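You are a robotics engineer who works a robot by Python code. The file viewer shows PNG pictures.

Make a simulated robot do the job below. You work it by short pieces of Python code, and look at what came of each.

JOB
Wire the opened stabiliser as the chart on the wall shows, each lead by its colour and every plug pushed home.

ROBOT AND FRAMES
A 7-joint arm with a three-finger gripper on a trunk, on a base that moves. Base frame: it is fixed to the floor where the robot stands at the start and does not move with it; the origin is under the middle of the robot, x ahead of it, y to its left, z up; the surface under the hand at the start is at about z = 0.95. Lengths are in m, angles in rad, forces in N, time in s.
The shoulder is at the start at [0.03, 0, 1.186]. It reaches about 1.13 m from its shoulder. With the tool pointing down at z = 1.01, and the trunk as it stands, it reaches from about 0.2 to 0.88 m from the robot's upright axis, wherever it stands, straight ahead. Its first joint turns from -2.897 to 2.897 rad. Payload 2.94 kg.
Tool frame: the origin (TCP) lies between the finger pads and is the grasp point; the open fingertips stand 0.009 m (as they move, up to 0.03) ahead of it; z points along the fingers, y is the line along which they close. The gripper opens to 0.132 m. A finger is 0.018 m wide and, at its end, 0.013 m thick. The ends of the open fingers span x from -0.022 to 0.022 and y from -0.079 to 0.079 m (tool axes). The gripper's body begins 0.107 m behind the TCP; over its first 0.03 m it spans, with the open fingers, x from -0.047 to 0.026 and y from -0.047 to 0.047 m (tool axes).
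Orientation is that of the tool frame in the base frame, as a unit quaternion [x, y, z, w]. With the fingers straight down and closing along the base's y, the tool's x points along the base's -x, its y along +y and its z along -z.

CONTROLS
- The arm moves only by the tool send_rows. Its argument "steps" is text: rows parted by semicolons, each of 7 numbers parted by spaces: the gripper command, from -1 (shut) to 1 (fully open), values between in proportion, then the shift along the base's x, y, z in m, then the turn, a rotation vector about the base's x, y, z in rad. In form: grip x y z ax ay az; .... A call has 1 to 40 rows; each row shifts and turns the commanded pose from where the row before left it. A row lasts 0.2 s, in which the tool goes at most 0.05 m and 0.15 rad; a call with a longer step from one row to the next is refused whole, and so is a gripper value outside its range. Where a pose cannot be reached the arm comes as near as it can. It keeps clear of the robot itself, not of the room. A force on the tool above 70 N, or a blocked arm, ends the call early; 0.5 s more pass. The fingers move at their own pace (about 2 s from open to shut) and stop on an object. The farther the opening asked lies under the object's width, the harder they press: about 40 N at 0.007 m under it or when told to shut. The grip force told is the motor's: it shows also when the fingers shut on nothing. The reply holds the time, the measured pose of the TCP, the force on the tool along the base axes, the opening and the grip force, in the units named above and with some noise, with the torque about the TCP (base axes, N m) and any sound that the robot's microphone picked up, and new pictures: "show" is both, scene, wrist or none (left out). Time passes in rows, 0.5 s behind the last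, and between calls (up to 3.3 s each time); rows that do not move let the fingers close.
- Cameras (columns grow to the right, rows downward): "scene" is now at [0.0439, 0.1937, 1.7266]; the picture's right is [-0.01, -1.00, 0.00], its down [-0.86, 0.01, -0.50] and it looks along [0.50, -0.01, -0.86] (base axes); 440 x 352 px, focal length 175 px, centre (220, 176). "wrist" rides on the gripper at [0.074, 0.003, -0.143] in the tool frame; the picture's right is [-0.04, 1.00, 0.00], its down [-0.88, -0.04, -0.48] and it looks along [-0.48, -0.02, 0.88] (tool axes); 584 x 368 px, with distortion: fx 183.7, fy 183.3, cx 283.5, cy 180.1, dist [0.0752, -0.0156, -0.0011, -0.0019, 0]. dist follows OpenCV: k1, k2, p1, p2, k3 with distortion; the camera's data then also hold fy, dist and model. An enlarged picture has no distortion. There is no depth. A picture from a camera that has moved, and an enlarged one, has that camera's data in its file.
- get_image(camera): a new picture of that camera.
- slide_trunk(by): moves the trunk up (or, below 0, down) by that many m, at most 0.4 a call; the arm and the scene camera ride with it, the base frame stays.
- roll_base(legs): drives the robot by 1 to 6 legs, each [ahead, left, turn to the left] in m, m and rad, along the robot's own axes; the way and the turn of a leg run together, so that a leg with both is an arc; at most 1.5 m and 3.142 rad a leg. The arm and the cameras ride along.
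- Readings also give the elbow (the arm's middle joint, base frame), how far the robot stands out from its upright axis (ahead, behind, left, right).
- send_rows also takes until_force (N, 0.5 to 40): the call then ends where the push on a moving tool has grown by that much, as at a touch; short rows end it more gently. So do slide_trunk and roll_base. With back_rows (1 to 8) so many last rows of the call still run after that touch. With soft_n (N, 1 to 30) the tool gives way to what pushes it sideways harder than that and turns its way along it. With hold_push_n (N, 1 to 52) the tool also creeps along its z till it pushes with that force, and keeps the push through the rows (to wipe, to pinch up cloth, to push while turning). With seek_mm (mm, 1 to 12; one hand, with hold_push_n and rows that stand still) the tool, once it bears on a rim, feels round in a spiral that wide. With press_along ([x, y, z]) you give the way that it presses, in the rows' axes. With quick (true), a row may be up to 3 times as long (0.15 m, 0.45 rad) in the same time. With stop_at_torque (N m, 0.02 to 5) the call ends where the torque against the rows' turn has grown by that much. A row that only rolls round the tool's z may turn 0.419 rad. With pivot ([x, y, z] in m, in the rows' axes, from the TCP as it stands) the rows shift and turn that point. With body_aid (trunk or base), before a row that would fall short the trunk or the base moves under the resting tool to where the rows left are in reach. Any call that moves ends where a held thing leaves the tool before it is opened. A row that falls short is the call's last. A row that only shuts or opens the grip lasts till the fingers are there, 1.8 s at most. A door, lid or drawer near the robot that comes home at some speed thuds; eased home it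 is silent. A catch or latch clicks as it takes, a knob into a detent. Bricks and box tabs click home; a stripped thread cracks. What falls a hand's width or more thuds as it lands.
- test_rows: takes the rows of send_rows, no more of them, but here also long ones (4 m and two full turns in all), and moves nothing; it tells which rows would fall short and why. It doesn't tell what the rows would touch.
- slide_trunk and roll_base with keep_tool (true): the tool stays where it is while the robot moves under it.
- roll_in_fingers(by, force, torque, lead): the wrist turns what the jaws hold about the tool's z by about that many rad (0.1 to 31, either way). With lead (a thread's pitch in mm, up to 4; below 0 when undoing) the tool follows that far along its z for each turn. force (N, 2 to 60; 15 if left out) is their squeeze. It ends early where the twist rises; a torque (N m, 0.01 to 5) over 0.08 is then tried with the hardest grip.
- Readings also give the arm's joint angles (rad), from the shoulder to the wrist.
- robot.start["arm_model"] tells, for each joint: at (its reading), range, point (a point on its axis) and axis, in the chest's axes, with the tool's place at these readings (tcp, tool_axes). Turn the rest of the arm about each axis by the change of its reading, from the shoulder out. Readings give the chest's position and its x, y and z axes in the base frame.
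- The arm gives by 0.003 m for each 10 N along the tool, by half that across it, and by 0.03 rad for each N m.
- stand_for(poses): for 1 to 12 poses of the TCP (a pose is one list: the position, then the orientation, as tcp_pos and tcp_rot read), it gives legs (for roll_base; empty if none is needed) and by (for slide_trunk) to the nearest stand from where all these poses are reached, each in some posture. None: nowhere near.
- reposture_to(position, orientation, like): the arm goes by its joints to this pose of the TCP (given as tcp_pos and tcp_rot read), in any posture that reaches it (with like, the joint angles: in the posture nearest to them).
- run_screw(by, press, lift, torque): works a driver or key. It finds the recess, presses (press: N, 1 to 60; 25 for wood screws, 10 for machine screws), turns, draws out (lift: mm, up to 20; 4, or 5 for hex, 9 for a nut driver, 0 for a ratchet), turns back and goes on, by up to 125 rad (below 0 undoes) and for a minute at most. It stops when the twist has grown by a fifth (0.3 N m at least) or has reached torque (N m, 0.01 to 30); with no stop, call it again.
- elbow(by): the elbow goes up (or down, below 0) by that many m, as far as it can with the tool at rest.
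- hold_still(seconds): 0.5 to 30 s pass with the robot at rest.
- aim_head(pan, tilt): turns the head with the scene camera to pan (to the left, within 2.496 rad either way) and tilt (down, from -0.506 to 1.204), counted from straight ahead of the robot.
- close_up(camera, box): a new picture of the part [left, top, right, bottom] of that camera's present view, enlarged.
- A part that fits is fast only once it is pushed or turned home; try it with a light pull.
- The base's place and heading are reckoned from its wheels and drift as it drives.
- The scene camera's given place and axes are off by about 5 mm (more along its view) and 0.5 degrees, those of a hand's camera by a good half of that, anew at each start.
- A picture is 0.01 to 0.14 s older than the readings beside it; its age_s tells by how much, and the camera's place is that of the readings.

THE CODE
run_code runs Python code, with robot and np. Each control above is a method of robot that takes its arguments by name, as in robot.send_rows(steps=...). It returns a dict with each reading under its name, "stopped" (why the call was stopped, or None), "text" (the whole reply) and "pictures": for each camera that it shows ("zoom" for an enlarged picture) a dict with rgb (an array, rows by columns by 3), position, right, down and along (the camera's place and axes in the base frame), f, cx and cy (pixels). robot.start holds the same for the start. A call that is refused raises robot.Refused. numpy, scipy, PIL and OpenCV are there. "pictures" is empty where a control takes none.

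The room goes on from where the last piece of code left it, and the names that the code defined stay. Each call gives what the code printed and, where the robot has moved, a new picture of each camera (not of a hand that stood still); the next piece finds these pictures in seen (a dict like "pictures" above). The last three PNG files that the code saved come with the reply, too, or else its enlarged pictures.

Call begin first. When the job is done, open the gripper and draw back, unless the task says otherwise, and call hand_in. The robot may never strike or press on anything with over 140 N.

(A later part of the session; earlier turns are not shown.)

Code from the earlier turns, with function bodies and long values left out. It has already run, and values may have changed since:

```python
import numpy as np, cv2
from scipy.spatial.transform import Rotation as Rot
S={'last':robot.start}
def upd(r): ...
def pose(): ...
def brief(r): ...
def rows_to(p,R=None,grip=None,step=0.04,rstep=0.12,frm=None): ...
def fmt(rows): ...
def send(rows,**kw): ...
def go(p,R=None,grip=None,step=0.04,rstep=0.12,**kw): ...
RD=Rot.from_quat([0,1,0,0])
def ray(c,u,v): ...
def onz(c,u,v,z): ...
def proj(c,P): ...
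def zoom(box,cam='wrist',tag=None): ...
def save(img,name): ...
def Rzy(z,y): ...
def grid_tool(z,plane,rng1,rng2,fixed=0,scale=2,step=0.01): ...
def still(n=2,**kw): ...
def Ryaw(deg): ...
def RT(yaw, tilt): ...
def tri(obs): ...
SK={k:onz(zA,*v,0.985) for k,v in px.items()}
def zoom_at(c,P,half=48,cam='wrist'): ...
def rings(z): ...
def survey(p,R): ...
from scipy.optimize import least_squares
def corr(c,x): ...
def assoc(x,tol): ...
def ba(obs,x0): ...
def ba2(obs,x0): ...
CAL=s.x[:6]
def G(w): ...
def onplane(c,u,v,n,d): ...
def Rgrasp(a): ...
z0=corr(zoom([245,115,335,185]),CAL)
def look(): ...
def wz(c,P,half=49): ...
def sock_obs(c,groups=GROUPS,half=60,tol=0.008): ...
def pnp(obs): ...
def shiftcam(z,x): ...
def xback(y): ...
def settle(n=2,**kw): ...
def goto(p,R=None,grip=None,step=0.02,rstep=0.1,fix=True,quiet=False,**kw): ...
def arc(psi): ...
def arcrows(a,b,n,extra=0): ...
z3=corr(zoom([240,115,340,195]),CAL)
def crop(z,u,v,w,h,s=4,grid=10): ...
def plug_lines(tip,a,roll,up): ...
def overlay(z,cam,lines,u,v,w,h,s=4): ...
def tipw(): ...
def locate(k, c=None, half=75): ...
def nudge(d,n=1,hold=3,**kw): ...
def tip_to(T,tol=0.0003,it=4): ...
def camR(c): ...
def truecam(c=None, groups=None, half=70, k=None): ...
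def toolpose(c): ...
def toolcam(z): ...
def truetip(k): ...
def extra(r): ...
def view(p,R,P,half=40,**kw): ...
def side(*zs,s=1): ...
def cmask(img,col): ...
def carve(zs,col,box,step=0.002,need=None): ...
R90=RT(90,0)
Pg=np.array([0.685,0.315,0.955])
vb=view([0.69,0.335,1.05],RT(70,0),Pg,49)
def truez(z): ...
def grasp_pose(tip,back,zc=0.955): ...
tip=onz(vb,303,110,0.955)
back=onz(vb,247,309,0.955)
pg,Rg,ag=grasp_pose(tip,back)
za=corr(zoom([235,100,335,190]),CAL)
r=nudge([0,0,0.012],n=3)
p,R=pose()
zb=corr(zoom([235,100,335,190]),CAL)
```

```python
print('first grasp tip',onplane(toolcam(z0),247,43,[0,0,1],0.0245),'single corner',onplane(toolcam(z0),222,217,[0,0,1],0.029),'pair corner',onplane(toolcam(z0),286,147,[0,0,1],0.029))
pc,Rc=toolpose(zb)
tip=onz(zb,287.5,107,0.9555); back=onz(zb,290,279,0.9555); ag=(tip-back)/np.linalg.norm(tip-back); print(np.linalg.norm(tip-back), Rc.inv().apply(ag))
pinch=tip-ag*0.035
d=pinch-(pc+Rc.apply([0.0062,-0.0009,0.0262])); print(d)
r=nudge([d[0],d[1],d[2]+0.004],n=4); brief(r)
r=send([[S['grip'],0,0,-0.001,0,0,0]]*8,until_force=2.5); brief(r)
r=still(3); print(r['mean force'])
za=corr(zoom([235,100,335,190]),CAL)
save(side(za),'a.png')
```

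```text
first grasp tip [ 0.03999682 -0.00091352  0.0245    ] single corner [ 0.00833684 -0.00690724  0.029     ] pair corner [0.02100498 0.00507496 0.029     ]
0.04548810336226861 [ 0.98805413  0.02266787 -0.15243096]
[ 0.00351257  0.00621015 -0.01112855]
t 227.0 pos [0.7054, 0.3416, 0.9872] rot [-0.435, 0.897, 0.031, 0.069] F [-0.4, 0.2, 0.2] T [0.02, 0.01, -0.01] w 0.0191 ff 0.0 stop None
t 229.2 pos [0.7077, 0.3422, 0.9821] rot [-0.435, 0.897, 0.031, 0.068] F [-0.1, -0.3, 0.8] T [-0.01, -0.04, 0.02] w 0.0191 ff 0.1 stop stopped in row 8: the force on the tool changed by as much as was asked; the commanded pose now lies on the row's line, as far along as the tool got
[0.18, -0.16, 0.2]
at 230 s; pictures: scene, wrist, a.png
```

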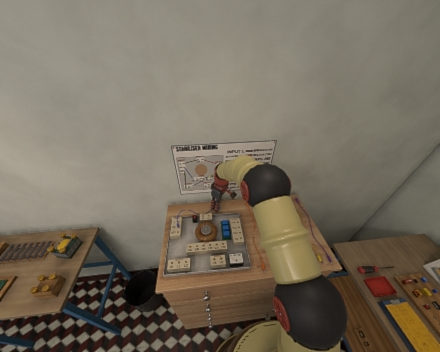

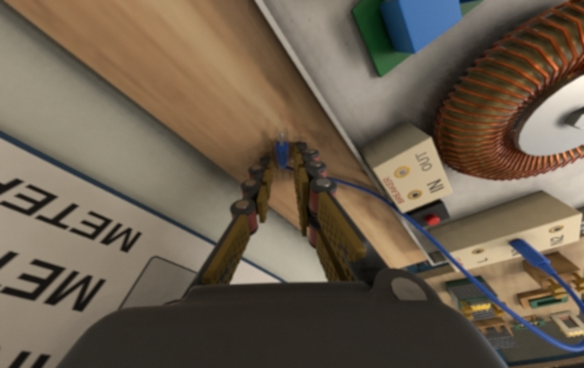

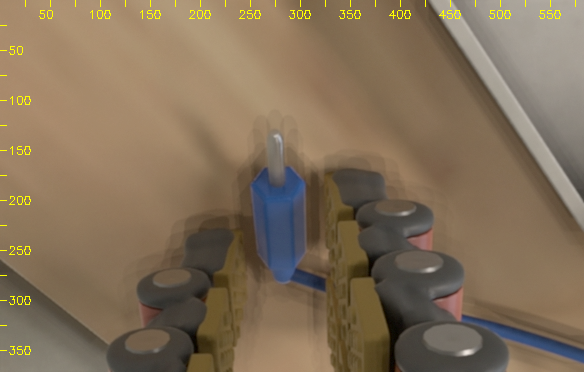

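```python
t_=onz(za,276,131,0.9555); b_=onz(za,282,281,0.9555); print(t_,b_,np.linalg.norm(t_-b_),tip,back)
pc,Rc=toolpose(za); print(Rc.inv().apply(t_-pc),Rc.inv().apply(b_-pc))
r=upd(robot.aim_head(pan=-0.1,tilt=0.85)); c=r['pictures']['scene']
zs=zoom_at(c,t_,half=25,cam='scene')
save(np.hstack([crop(za,280,205,120,176,4),cv2.resize(zs['rgb'],None,fx=2,fy=2)]),'a.png')
```

```text
[0.68976816 0.31685932 0.9555    ] [0.7134052  0.34633684 0.9555    ] 0.03778404689176269 [0.68395206 0.31065196 0.9555    ] [0.71289287 0.34574608 0.9555    ]
[ 0.03299371 -0.00148362  0.02209528] [-0.00435637 -0.00177496  0.02779795]
at 231 s; pictures: scene, wrist, a.png
```

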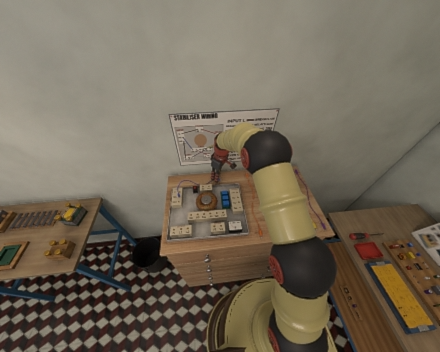

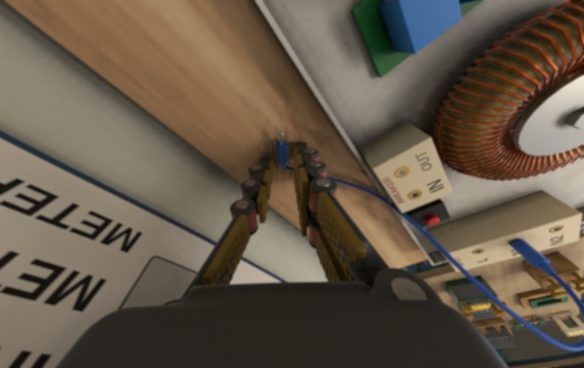

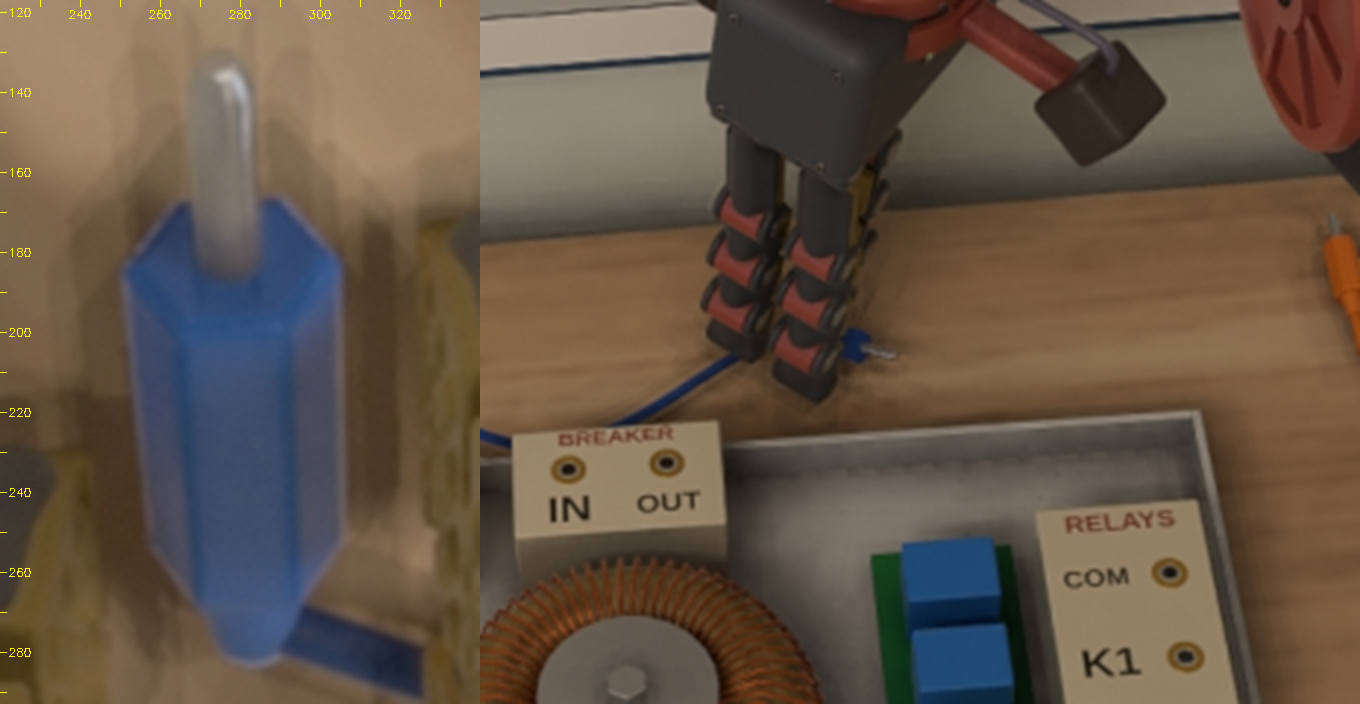

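```python
r=send([[G(0.007),0,0,0,0,0,0]]*3); brief(r)
r=nudge([0,0,0.015],n=3)
Rn=RT(112,-9)
goto([0.689,0.335,0.998],Rn,step=0.005,fix=False)
r=send([[S['grip'],0,0,-0.002,0,0,0]]*7,until_force=2.5); brief(r)
r=send([[G(0.020),0,0,0,0,0,0]]*2); brief(r)
r=nudge([0,0,0.02],n=4)
p,R=pose()
goto(p,RT(112,0),fix=False)
zb=corr(zoom([235,85,335,190]),CAL)
save(side(zb,s=2),'a.png')
```

```text
t 232.3 pos [0.7064, 0.3429, 0.9819] rot [-0.436, 0.897, 0.032, 0.073] F [0.4, -0.2, -0.2] T [-0.02, -0.01, 0.01] w 0.0115 ff 20.1 stop None
t 236.5 pos [0.687, 0.3358, 0.9976] rot [0.827, -0.556, -0.066, -0.041] F [-0.1, 0.8, -1.2] T [0.01, -0.03, 0.02] w 0.0115 ff 20.2 stop None
t 238.3 pos [0.6869, 0.3357, 0.9843] rot [0.827, -0.557, -0.066, -0.041] F [-0.2, -0.2, -0.3] T [-0.02, -0.01, 0.02] w 0.0115 ff 19.7 stop None
t 239.2 pos [0.687, 0.3358, 0.9846] rot [0.827, -0.557, -0.066, -0.04] F [-0.1, 0.4, -0.2] T [0.02, 0.05, 0.0] w 0.0204 ff 0.0 stop None
t 241.9 pos [0.688, 0.3351, 1.0064] rot [0.829, -0.559, -0.001, -0.001] F [0.1, 0.3, 0.2] T [0.03, 0.03, 0.0] w 0.0204 ff 0.0 stop None
at 242 s; pictures: scene, wrist, a.png
```

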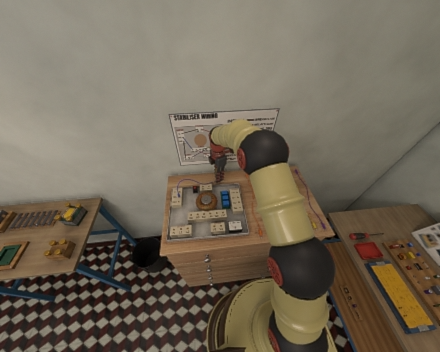

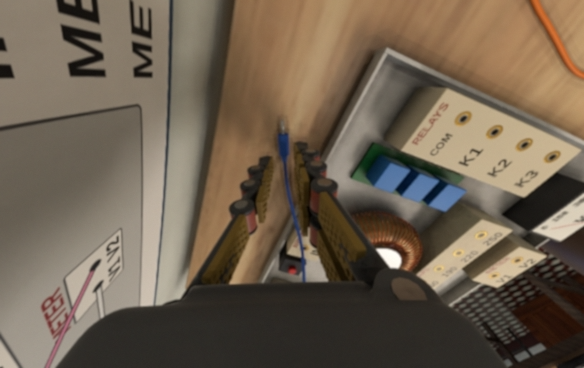

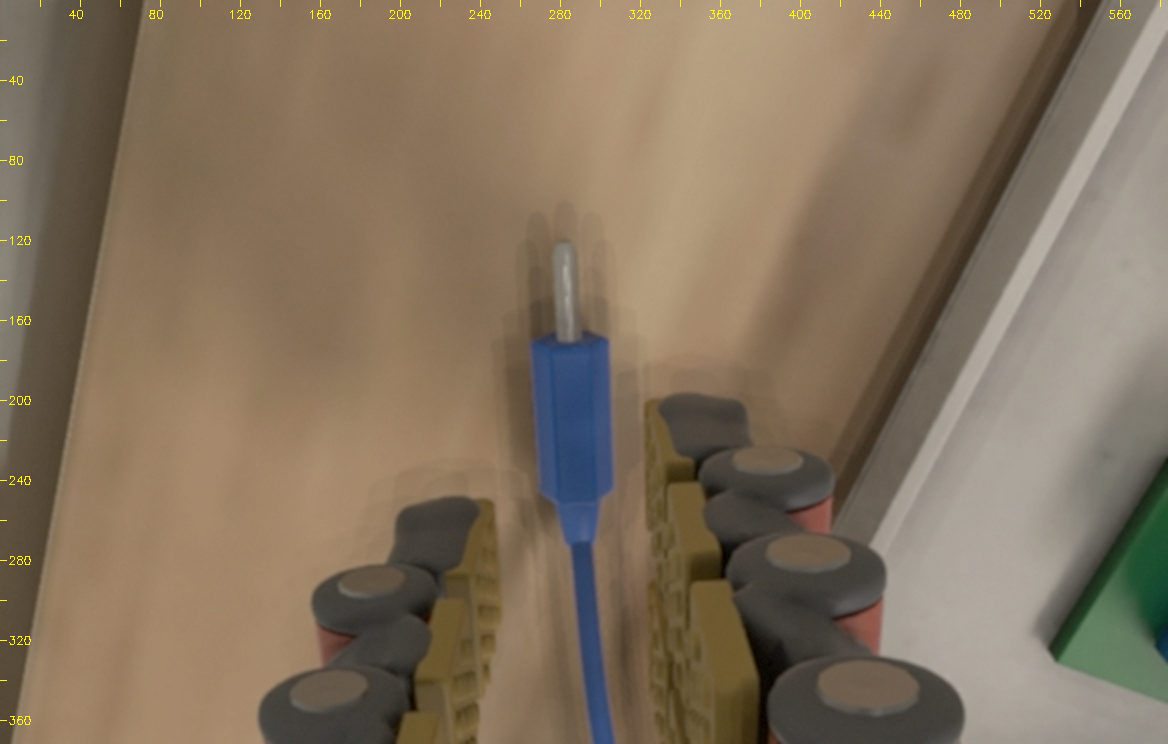

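```python
GBOX=[235,100,335,190]
def descend(z,tpx,bpx,zc=0.9555,close=True,w=0.007):
    pc,Rc=toolpose(z)
    tip=onz(z,*tpx,zc); back=onz(z,*bpx,zc); ag=(tip-back)/np.linalg.norm(tip-back)
    Rg=Rgrasp(ag); rv=(Rg*Rc.inv()).as_rotvec()
    pg=tip-Rg.apply([0.040,-0.0009,0.0245]); d=pg-pc
    print('len',round(np.linalg.norm(tip-back),4),'d',d.round(4),'rv',rv.round(3))
    n=int(max(2,np.ceil(np.linalg.norm(d[:2])/0.005),np.ceil(np.linalg.norm(rv)/0.06)))
    send([[S['grip'],d[0]/n,d[1]/n,0,*(rv/n)]]*n+[[S['grip'],0,0,0,0,0,0]])
    dz=d[2]+0.004; n=int(np.ceil(abs(dz)/0.004))
    r=send([[S['grip'],0,0,dz/n,0,0,0]]*n+[[S['grip'],0,0,-0.001,0,0,0]]*8,until_force=3); 
    print('touch',r['stopped'] is not None,r['tcp_pos'])
    still(2); za=corr(zoom(GBOX),CAL)
    if close and r['stopped'] and abs(r['tcp_pos'][2]-(zc+0.0242))<0.002:
        return za,pinch(w)
    return za,None
def pinch(w=0.007):
    send([[S['grip'],0,0,0.0004,0,0,0]])
    r=send([[G(w),0,0,0,0,0,0]]*3)
    r=nudge([0,0,0.02],n=5); brief(r)
    return corr(zoom(GBOX),CAL)
za,zb2=descend(zb,(282.5,121),(290,271))
save(side(za,zb2) if zb2 else side(za),'a.png')
```

```text
len 0.0453 d [-0.0015  0.0018 -0.0264] rv [-0.003 -0.     0.011]
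touch True [0.686, 0.3366, 0.9794]
t 249.8 pos [0.6862, 0.3361, 0.9985] rot [0.832, -0.555, 0.002, -0.001] F [1.6, 0.2, 0.5] T [0.0, 0.04, -0.03] w 0.0115 ff 19.9 stop None
at 250 s; pictures: scene, wrist, a.png
```

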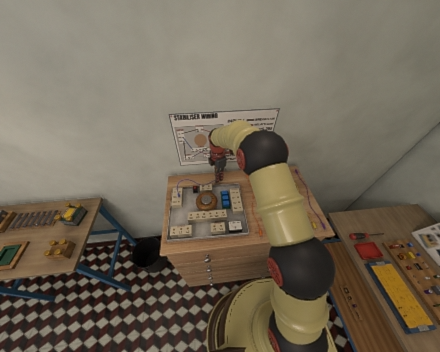

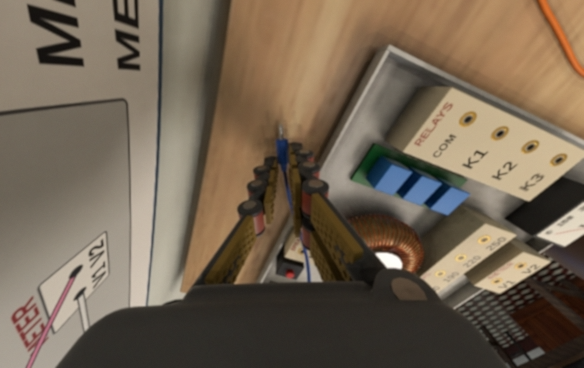

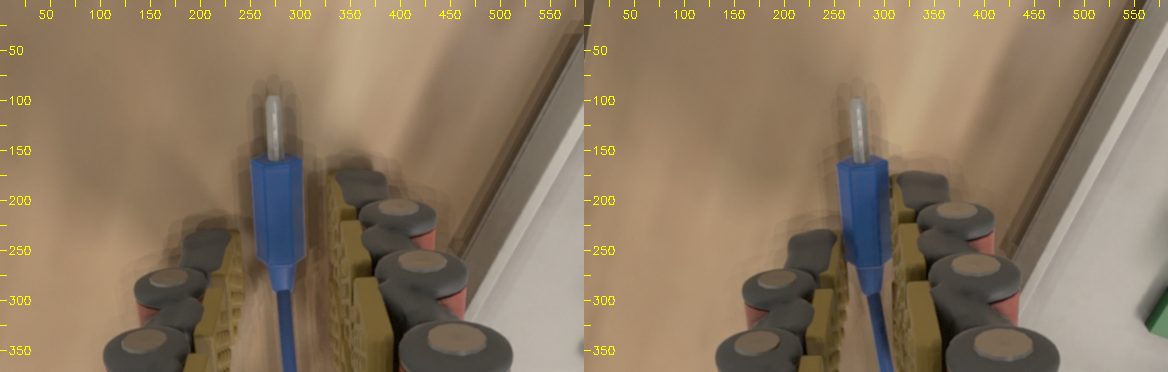

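```python
OFF=np.array([0.0012,0.0004,0.001])
def yaw_of(h): return np.degrees(np.arctan2(-h[1],-h[0]))
PBOX=[240,115,340,195]
def pivot(xy,h,ztop,tipx=0.040,phi=30,depth=0.009,over=0.0,zsafe=None,approach=True):
    h=np.array([h[0],h[1],0.]);h/=np.linalg.norm(h)
    Rp=RT(yaw_of(h),-phi); L=tipx-0.0059-0.0016
    cen=np.array([xy[0],xy[1],ztop-depth])-h*0.0016+OFF      # centre of the pin's round end at touch
    pp=cen-Rp.apply([tipx-0.0016,-0.0009,0.0245])
    if approach:
        goto(pp-h*0.006+[0,0,0.04],Rp,step=0.012,rstep=0.08,fix=False,quiet=True)
    r=goto(pp-h*0.006,Rp,step=0.005,until_force=4,fix=False,quiet=True)
    if r['stopped']: print('STOPPED on the way down'); return None
    p,R=pose(); d=pp+h*0.0008-p
    def arc(psi):
        psi=np.radians(psi); return -L*np.cos(psi)*h+np.array([0,0,L*np.sin(psi)])
    ps=np.linspace(phi,90+over,19)
    rows=[[S['grip'],*(d/4),0,0,0]]*4+[[S['grip'],*(arc(ps[i+1])-arc(ps[i])-h*0.0008/18),0,0,0] for i in range(18)]
    r=send(rows,until_force=12)
    if r['stopped']: print('STOPPED in the arc'); brief(r); return None
    r=still(3); print('end of arc',r['mean force'],r['grip_width'],r['finger_force'])
    r=send([[S['grip'],*(-h*0.0015),0,0,0]]*2+[[S['grip'],0,0,0.008,0,0,0]]*4); r=still(2); brief(r)
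    return corr(zoom(PBOX),CAL)
def tipx_of(z,px): return onplane(toolcam(z),*px,[0,0,1],0.0245)[0]
tx=tipx_of(zb2,(274,97)); print(tx)
goto([0.685,0.34,1.05],RT(60,-10),step=0.01,rstep=0.08,fix=False)
zp=pivot([xback(0.335)-0.001,0.335],[-1,-0.0165],0.975,tipx=tx)
save(crop(zp,258,170,110,200),'a.png')
```

```text
0.039498415118559484
t 253.0 pos [0.6841, 0.3402, 1.0519] rot [-0.499, 0.863, 0.045, 0.074] F [0.5, -0.3, -0.1] T [-0.02, -0.01, 0.01] w 0.0115 ff 19.9 stop None
end of arc [3.8, -0.84, 0.86] 0.0103 16.6
t 266.7 pos [0.6463, 0.3362, 1.0563] rot [-0.007, 0.966, 0.002, 0.259] F [0.0, 0.1, -0.5] T [-0.01, 0.02, 0.0] w 0.0103 ff 16.4 stop None
at 267 s; pictures: scene, wrist, a.png
```

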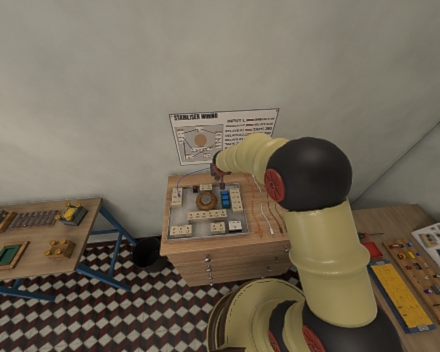

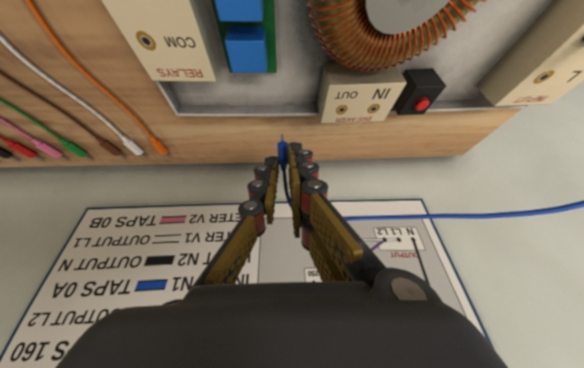

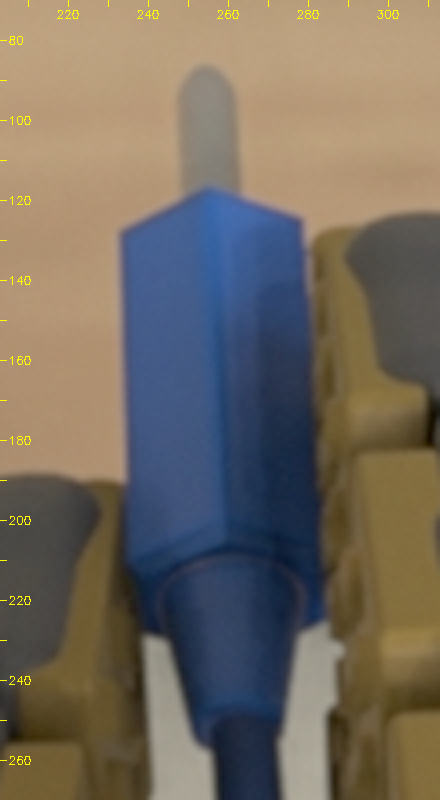

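```python
def fitplug(z,top,apex,ring,end,show=True):
    tc=toolcam(z); rp=0.0016*tc['f']/0.205
    def unpack(x):
        al,be=x[3],x[4]; a=np.array([np.sin(al)*np.cos(be),np.sin(be),np.cos(al)*np.cos(be)]); return x[:3]+a*0.034,a
    def res(x):
        tip,a=unpack(x); e1=np.array([1,0,0.])-a*a[0]; e1/=np.linalg.norm(e1)
        q=proj(tc,[tip-a*0.0016,tip-a*0.0142+e1*0.0056,tip-a*0.038,tip-a*0.046])
        o=list(q[0]-(top[0],top[1]+rp))
        if apex is not None: o+=[q[1,1]-apex[1]]
        if ring is not None: o+=list((q[2]-ring)/1.3)
        if end is not None: o+=list((q[3]-end)/1.3)
        return np.r_[o,(x[2]-0.0245)/0.0007,(x[1]+0.0009)/0.001]
    s=least_squares(res,[0.006,-0.001,0.0245,0.45,0],x_scale=[1e-3]*3+[0.02]*2)
    tip,a=unpack(s.x); print('pinch',(s.x[:3]*1000).round(1),'alpha',np.degrees(s.x[3:]).round(1),'tip',(tip*1000).round(1),'res',s.fun.round(1))
    return tip,a
fitplug(z3,(257.5,93.5),(257,118),(260,217),(261,246))
TIP,a=fitplug(zp,(254.5,86),(255.5,116.5),(261.5,223),(263,252))
def Rins(yaw):
    al=np.degrees(np.arctan2(a[0],a[2])); R=RT(yaw,-al); v=R.apply(a)
    ax=np.cross(v,[0,0,-1.]); return Rot.from_rotvec(ax)*R
def hover(k,yaw,hgt=0.022,via=None):
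    Ri=Rins(yaw); P=SK[k]+OFF
    if via is not None:
        for v in via: goto(np.array(v)-Ri.apply(TIP),Ri,step=0.012,rstep=0.08,fix=False,quiet=True)
    goto(P+[0,0,0.06]-Ri.apply(TIP),Ri,step=0.012,rstep=0.08,fix=False,quiet=True)
    r=goto(P+[0,0,hgt]-Ri.apply(TIP),Ri,step=0.005,fix=False,until_force=4)
    t=truetip(k); z=corr(zoom(PBOX),CAL); zw=corr(zoom([190,60,390,230]),CAL)
    return t,z,zw
t,z,zw=hover('0A',1,via=[[0.62,0.36,1.07]])
save(np.hstack([crop(z,258,140,160,248,3),cv2.resize(zw['rgb'],None,fx=2,fy=2)]),'a.png')
```

```text
pinch [ 7.  -0.9 24.6] alpha [23.6 -0.4] tip [20.6 -1.1 55.7] res [-0.   0.3 -0.4  0.1 -0.2 -0.1  0.4  0.1  0. ]
pinch [ 6.3 -0.8 24.6] alpha [29.2 -1.6] tip [22.9 -1.7 54.2] res [ 0.   0.4 -0.4 -0.1 -1.2  0.1  1.2  0.1  0.1]
t 275.7 pos [0.4625, 0.4871, 1.0718] rot [-0.004, 0.967, 0.014, 0.253] F [-0.4, -0.2, 0.3] T [0.0, 0.01, 0.02] w 0.0103 ff 15.6 stop None
  true tip 10 [-0.36  0.93 22.73] axis [ 0.001  0.    -1.   ]
at 276 s; pictures: scene, wrist, a.png
```

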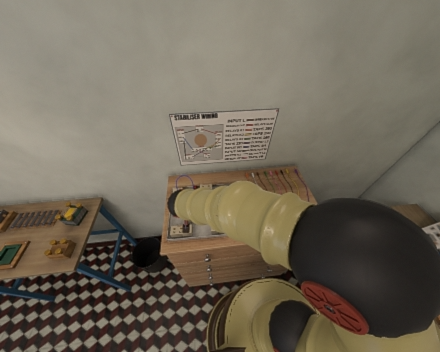

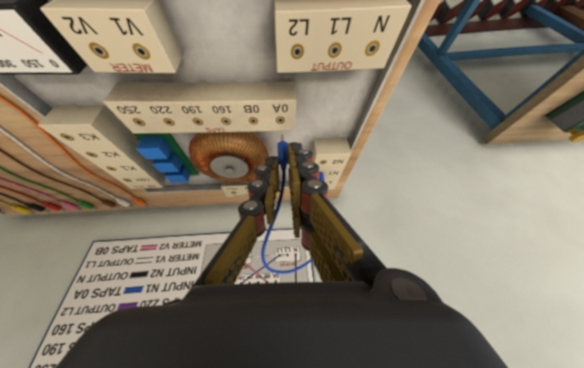

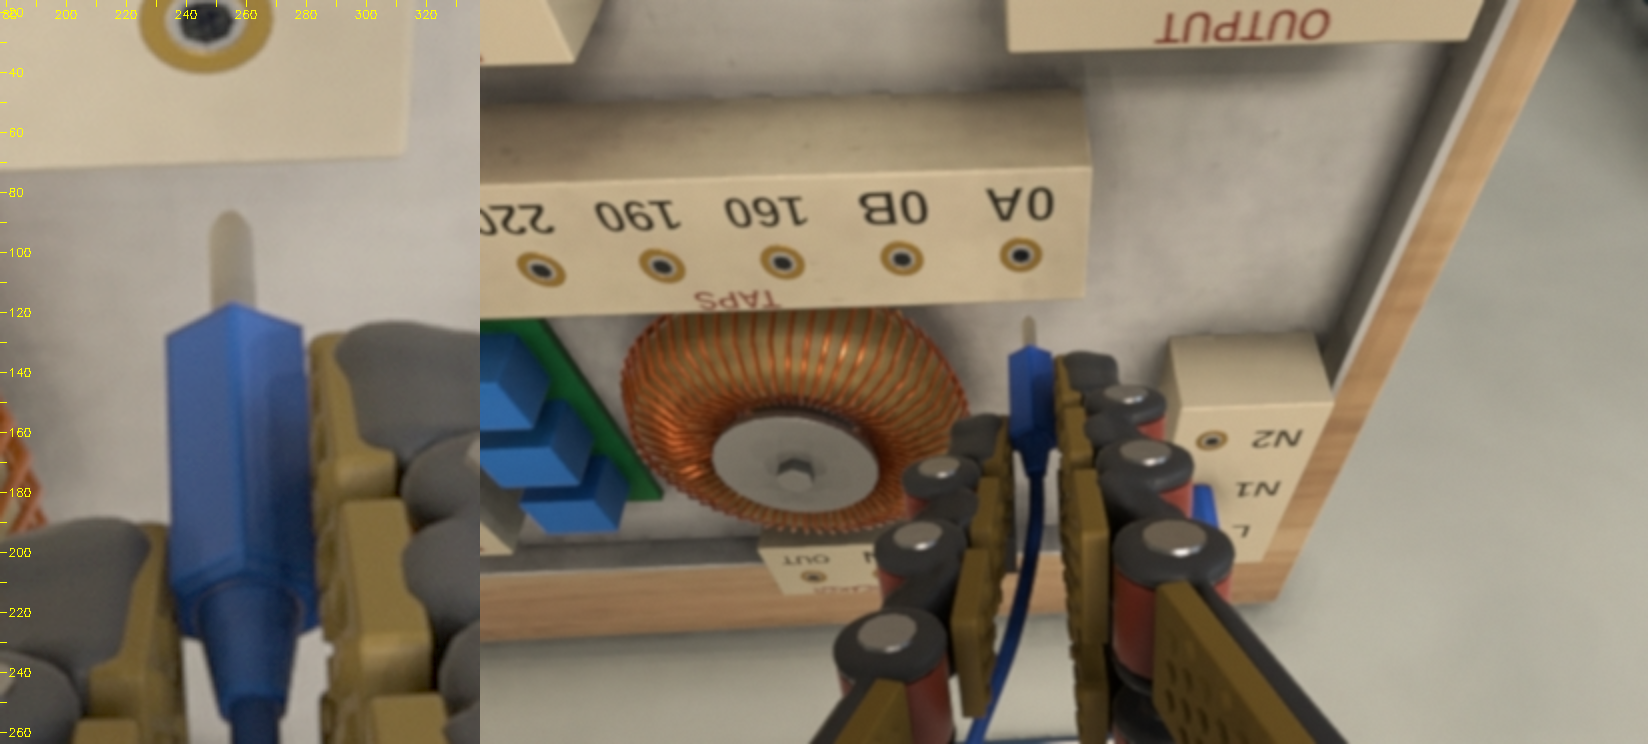

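```python
IBOX=[250,110,320,165]
def aim(k,t,h=0.004):
    for i in range(4):
        d=SK[k]+[0,0,h]-t
        if i>0 and np.linalg.norm(d[:2])<0.0007 and abs(d[2])<0.0015: break
        nudge(d,n=int(max(1,np.ceil(np.linalg.norm(d)/0.004))))
        t2=truetip(k)
        if t2 is None: return t+d
        t=t2
    return t
def push(k,t,fmax=13):
    z0_=pose()[0][2]; h0=t[2]-0.99; zs=[corr(zoom(IBOX),CAL)]; snap=False
    n=int(round((h0+0.006)/0.001))
    r=send([[S['grip'],0,0,-0.001,0,0,0]]*n,until_force=7); st=r['stopped']; r=still(3)
    dep=z0_-r['tcp_pos'][2]-h0; print('  depth',round(dep*1000,1),r['mean force'],st)
    zs.append(corr(zoom(IBOX),CAL))
    if dep<0.0025: print('NOT IN'); return False,zs
    for i in range(12):
        m=4 if dep<0.008 else 2
        r=send([[S['grip'],0,0,-0.001,0,0,0]]*m+[[S['grip'],0,0,0,0,0,0]]*3); e=extra(r)
        snap|=any('snap' in l for l in e)
        dep=z0_-r['tcp_pos'][2]-h0; F=r['mean force']; print('  depth',round(dep*1000,1),F,e)
        if (snap and F[2]>fmax-1) or F[2]>fmax+5 or np.hypot(F[0],F[1])>10 or dep>0.019: break
    zs.append(corr(zoom(IBOX),CAL))
    return snap,zs
def release(w=0.017,up=0.04):
    r=still(3); F=r['mean force'][2]
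    r=nudge([0,0,max(0.0005,(F-3)*0.0005)],n=2); 
    for i in range(4):
        if r['mean force'][2]<4: break
        r=nudge([0,0,0.0015])
    r=send([[G(w),0,0,0,0,0,0]]*2); z=corr(zoom(PBOX),CAL)
    n=int(up/0.005); r=send([[S['grip'],0,0,0.005,0,0,0]]*n,until_force=4); brief(r); print(extra(r))
    return z
t=aim('0A',t)
ok,zs=push('0A',t); print(ok)
ims=[crop(z,275,230,140,260,2) for z in zs]
if ok:
    z=release(); ims.append(crop(z,258,170,140,260,2))
save(np.hstack(ims),'a.png')
```

```text
true tip 9 [-0.38 -0.36  3.61] axis [ 0.001  0.001 -1.   ]
  depth 4.5 [-0.2, 1.12, 3.58] None
  depth 7.7 [0.24, -0.26, 5.73] []
  depth 12.3 [0.57, -1.23, 8.23] ['heard: snap']
  depth 13.1 [-1.88, -1.64, 9.21] []
  depth 13.1 [-0.65, -1.83, 11.26] []
  depth 13.2 [-0.31, -1.64, 14.99] []
True
t 292.5 pos [0.462, 0.4845, 1.0753] rot [-0.004, 0.967, 0.015, 0.254] F [-0.3, -0.2, -0.2] T [0.01, -0.02, 0.0] w 0.0174 ff 0.2 stop None
[]
at 292 s; pictures: scene, wrist, a.png
```

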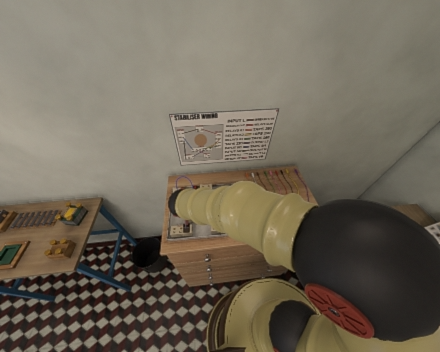

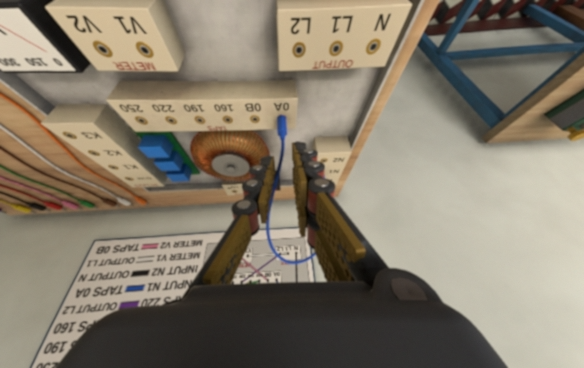

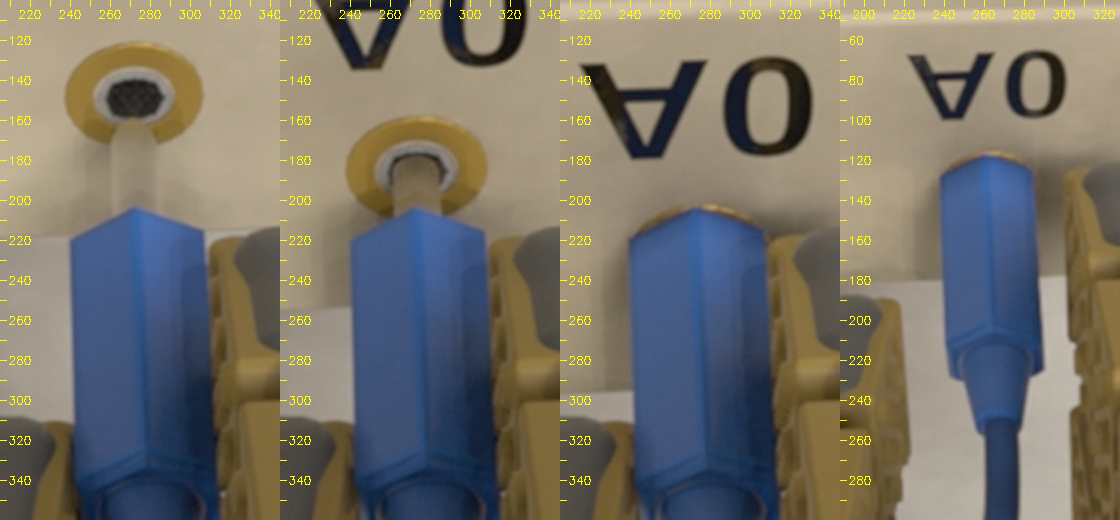

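```python
r=send([[S['grip'],-0.003,0,0.012,0,0,0]]*11,until_force=4); brief(r)
def overview(p=[0.48,0.36,1.24]):
    goto(p,RT(0,12),fix=False,quiet=True,step=0.03)
    c=look(); return corr(zoom([150,40,420,215]),CAL)
zo=overview([0.56,0.40,1.22])
goto([0.45,0.05,1.2],RD,fix=False,quiet=True,step=0.03)
r=upd(robot.aim_head(pan=-0.05,tilt=0.9)); c=r['pictures']['scene']
zs=zoom_at(c,[0.52,0.42,1.03],half=50,cam='scene')
save(np.hstack([cv2.resize(zo['rgb'],(1105,704)),cv2.resize(zs['rgb'],None,fx=2,fy=2)]),'a.png')
```

```text
t 298.4 pos [0.4295, 0.4865, 1.2078] rot [-0.004, 0.967, 0.015, 0.254] F [0.2, -0.2, 0.3] T [-0.01, 0.04, 0.02] w 0.0174 ff 0.1 stop None
at 307 s; pictures: scene, wrist, a.png
```

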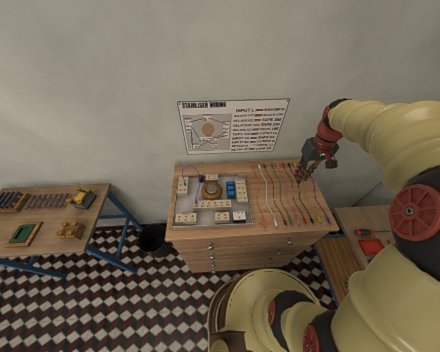

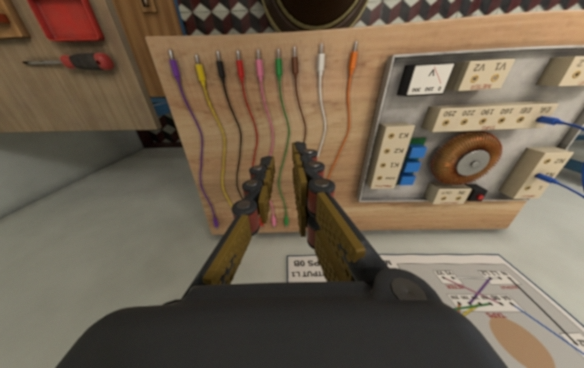

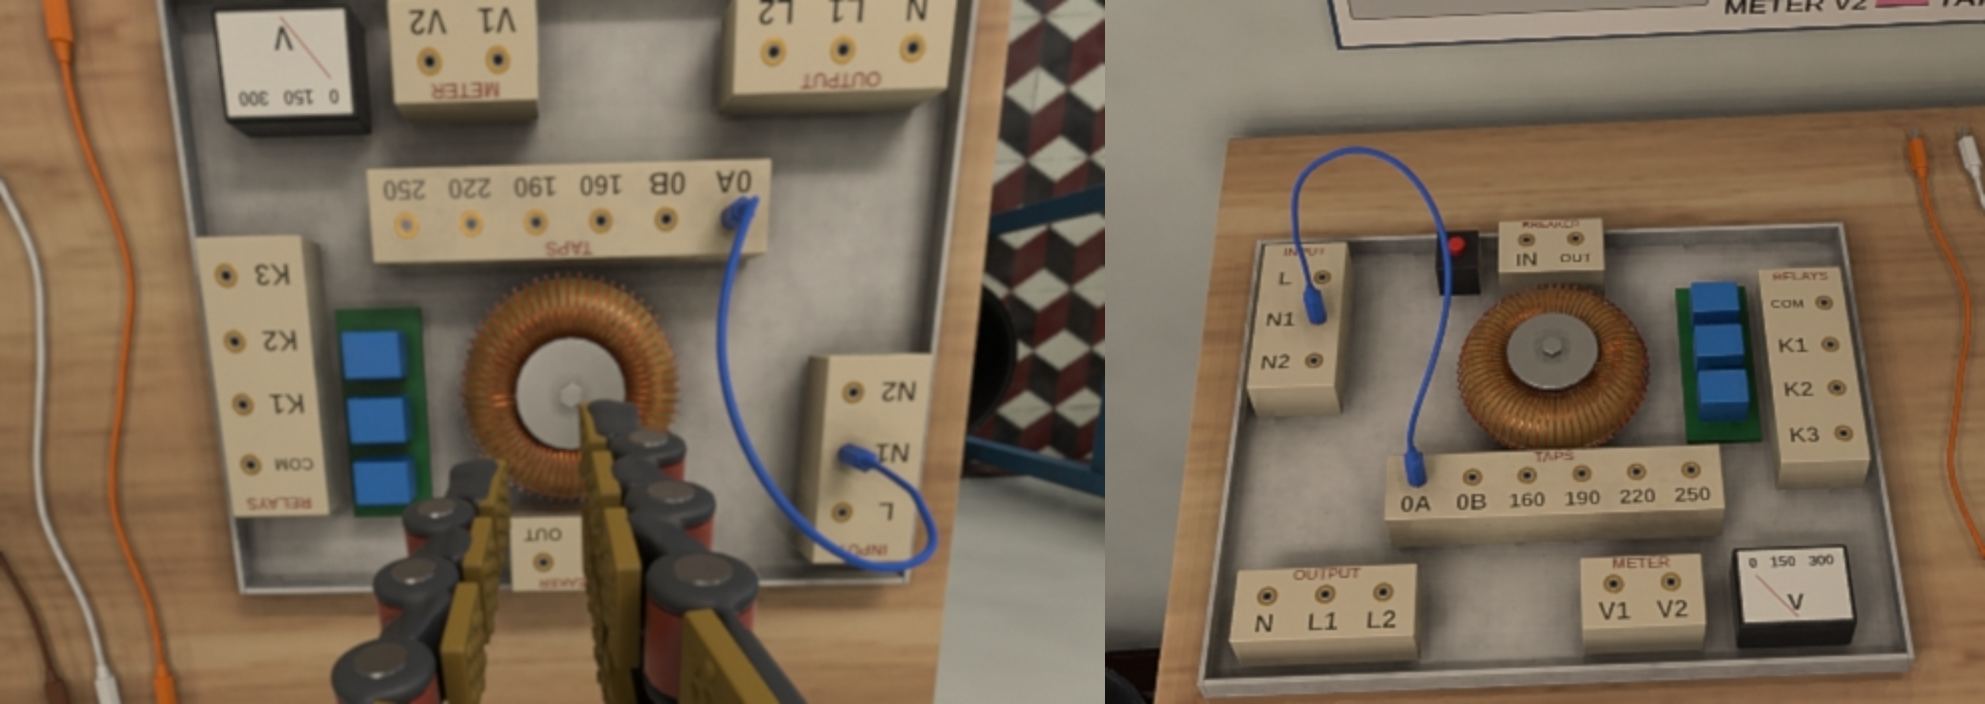

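```python
FULL={'N1','0A'}
def rectify(z,zpl,xr,yr,res=0.0005):
    xs=np.arange(xr[1],xr[0],-res); ys=np.arange(yr[1],yr[0],-res)
    X,Y=np.meshgrid(xs,ys,indexing='ij'); P=np.stack([X.ravel(),Y.ravel(),np.full(X.size,zpl)],1)
    q=(proj(z,P)-0.5).reshape(*X.shape,2).astype(np.float32)
    return cv2.remap(z['rgb'],q[...,0],q[...,1],cv2.INTER_CUBIC)
def gridmap(im,xr,yr,res,step=0.02):
    im=im.copy()
    for x in np.arange(np.ceil(xr[0]/step)*step,xr[1],step):
        v=int(round((xr[1]-x)/res)); cv2.putText(im,'%.2f'%x,(2,v+4),0,0.38,(255,255,0),1)
        for y in np.arange(np.ceil(yr[0]/step)*step,yr[1],step):
            u=int(round((yr[1]-y)/res)); cv2.circle(im,(u,v),1,(0,255,255),-1)
    for y in np.arange(np.ceil(yr[0]/step)*step,yr[1],step):
        u=int(round((yr[1]-y)/res)); cv2.putText(im,'%.2f'%y,(u-14,12),0,0.38,(255,255,0),1)
    return im
def mosaic(c,ct,zpl,xr,yr,res=0.0005,half=75):
    x=np.r_[ct['position']-c['position'],(camR(ct)*camR(c).inv()).as_rotvec()] if ct is not None else np.zeros(6)
    out=None
    for px in np.arange(xr[0]+0.05,xr[1]+0.04,0.1):
        for py in np.arange(yr[0]+0.06,yr[1]+0.05,0.14):
            z=shiftcam(wz(c,[px,py,zpl],half),x); im=rectify(z,zpl,xr,yr,res)
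            m=cv2.erode((im.max(2)>0).astype(np.uint8),np.ones((7,7),np.uint8))>0
            if out is None: out=np.zeros_like(im)
            m&=out.max(2)==0; out[m]=im[m]
    return gridmap(out,xr,yr,res)
goto([0.62,0.40,1.20],RT(0,0),fix=False,quiet=True,step=0.03)
ct,c,n=truecam(); print(n,ct['position']-c['position'])
save(mosaic(c,ct,0.99,(0.33,0.69),(0.20,0.63),res=0.0004),'a.png')
```

```text
8 [-0.00135309  0.00055657 -0.0014883 ]
at 312 s; pictures: scene, wrist, a.png
```

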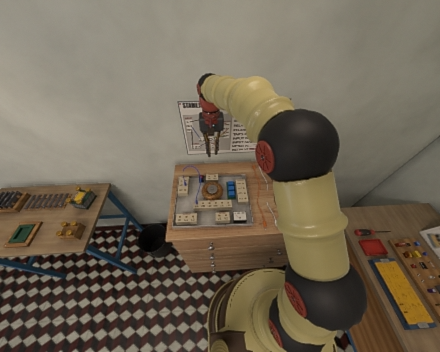

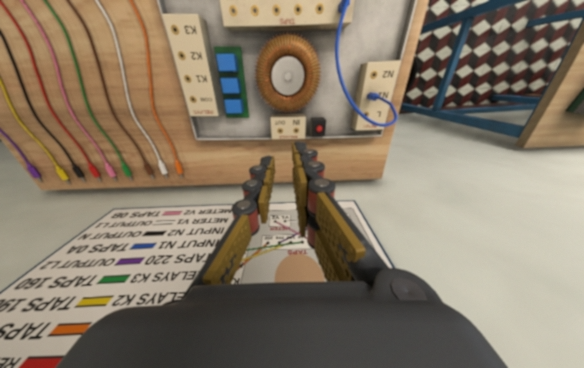

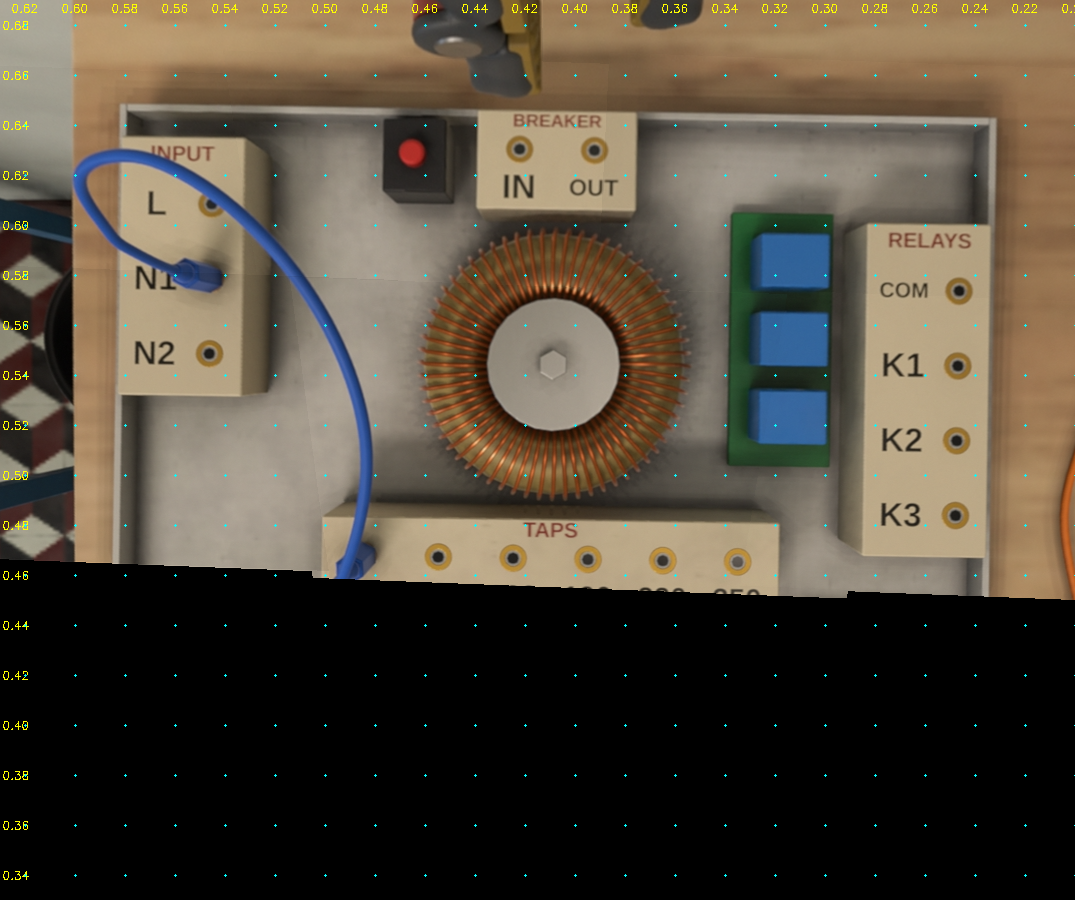

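```python
goto([0.53,0.40,1.20],RT(0,5),fix=False,quiet=True,step=0.03)
ct,c,n=truecam(); print(n,ct['position']-c['position'])
m1=mosaic(c,ct,0.99,(0.33,0.51),(0.20,0.63),res=0.0004)
m2=mosaic(c,ct,0.975,(0.33,0.51),(0.20,0.63),res=0.0004)
save(np.vstack([m1,m2]),'a.png')
```

```text
17 [-0.00134021 -0.00095758 -0.0011364 ]
at 314 s; pictures: scene, wrist, a.png
```

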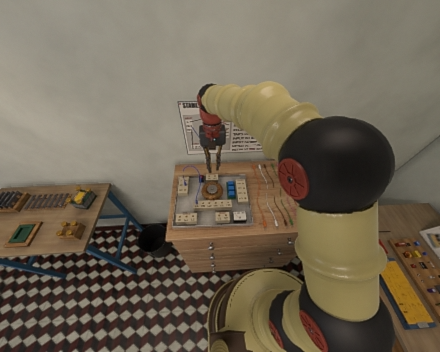

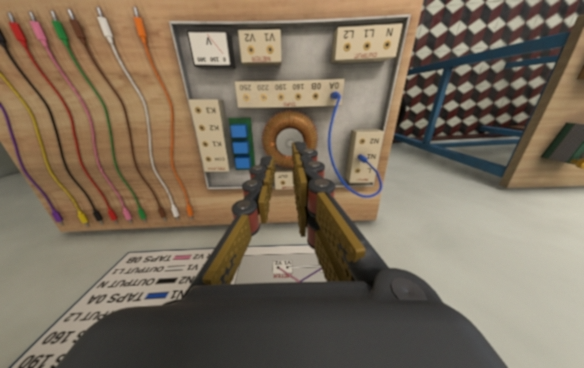

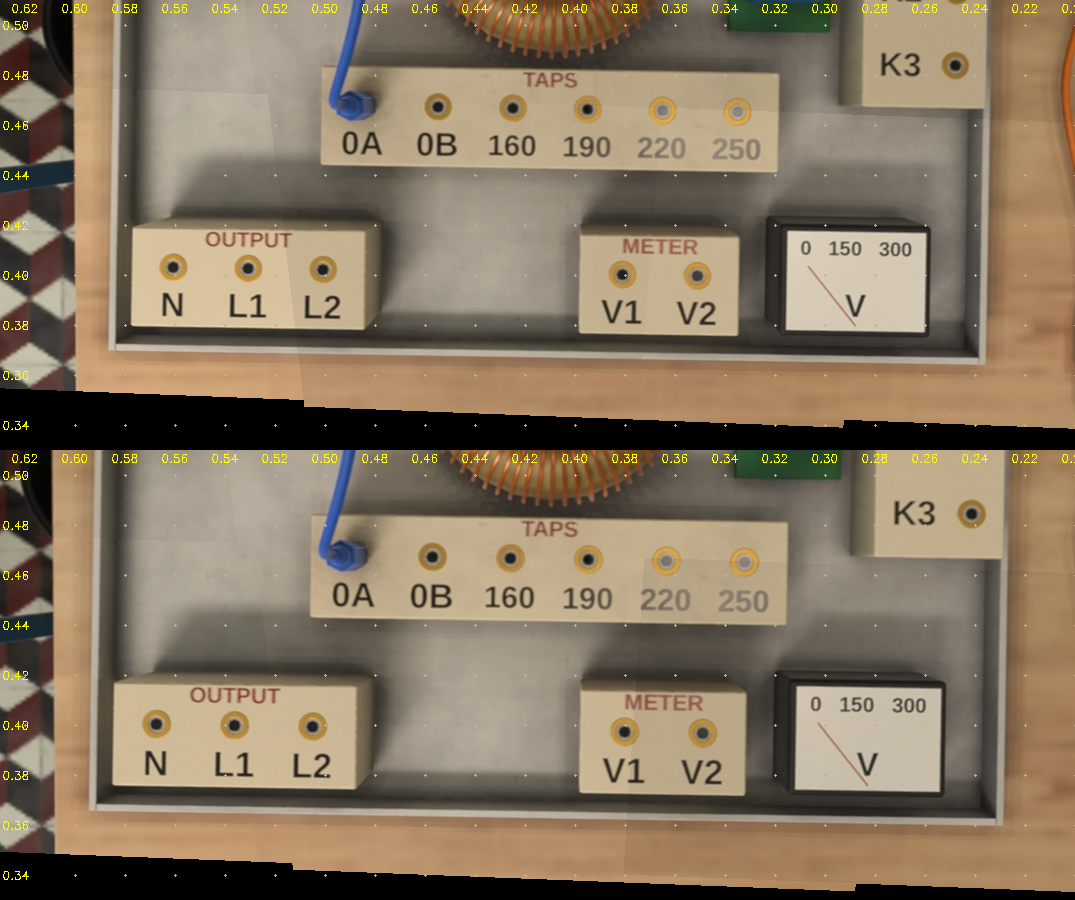

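```python
def findplug(z,col,guess,adir,zc=0.9555):
    res=0.00015; xr=(guess[0]-0.035,guess[0]+0.035); yr=(guess[1]-0.035,guess[1]+0.035)
    im=rectify(z,zc,xr,yr,res); m=cmask(im,col)
    m=cv2.morphologyEx(m,cv2.MORPH_CLOSE,cv2.getStructuringElement(cv2.MORPH_ELLIPSE,(9,9)))
    k=int(0.0084/res)|1
    mo=cv2.morphologyEx(m,cv2.MORPH_OPEN,cv2.getStructuringElement(cv2.MORPH_ELLIPSE,(k,k)))
    n,lab,st,cen=cv2.connectedComponentsWithStats(mo)
    if n<2: return None
    i=1+np.argmax(st[1:,4]); vv,uu=np.nonzero(lab==i)
    P=np.stack([xr[1]-vv*res,yr[1]-uu*res],1); c=P.mean(0); w,V=np.linalg.eigh(np.cov((P-c).T)); ax=V[:,1]
    if ax@np.array(adir[:2])<0: ax=-ax
    s=(P-c)@ax; t=(P-c)@np.array([-ax[1],ax[0]])
    print('body',c.round(4),'len',round(np.ptp(s)*1000,1),'wid',round(np.ptp(t)*1000,1),'yaw',round(yaw_of(ax),1))
    a3=np.r_[ax,0]; c3=np.r_[c,zc]+a3*0.0003
    return c3+a3*0.026,a3,np.ptp(s),np.ptp(t)
def showplug(z,tip,ag,w=170,h=250,s=2):
    q=proj(z,tip-ag*0.022)[0]
    return overlay(z,z,plug_lines(tip,ag,np.pi/6,np.array([0,0,1.])),min(max(q[0],w/2),584-w/2),min(max(q[1],h/2),372-h/2),w,h,s)
PREBOX=[235,85,335,190]
def pregrasp(rear,yaw,w=0.018,hgt=1.012,zhigh=1.10):
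    R=RT(yaw,0); p=np.array([rear[0],rear[1],hgt])-R.apply([0.002,0,0])
    goto([p[0],p[1],zhigh],R,grip=G(w),step=0.03,fix=False,quiet=True)
    r=goto(p,R,step=0.01,fix=False,quiet=True)
    return corr(zoom(PREBOX),CAL)
goto([0.42,0.18,1.18],RD,fix=False,quiet=True,step=0.03)
z=pregrasp([0.373,0.170],-3)
f=findplug(z,'orange',[0.36,0.171],[-1,0])
save(showplug(z,f[0],f[1],s=3),'a.png')
```

```text
body [0.3617 0.1722] len 25.6 wid 11.0 yaw -2.3
at 321 s; pictures: scene, wrist, a.png
```

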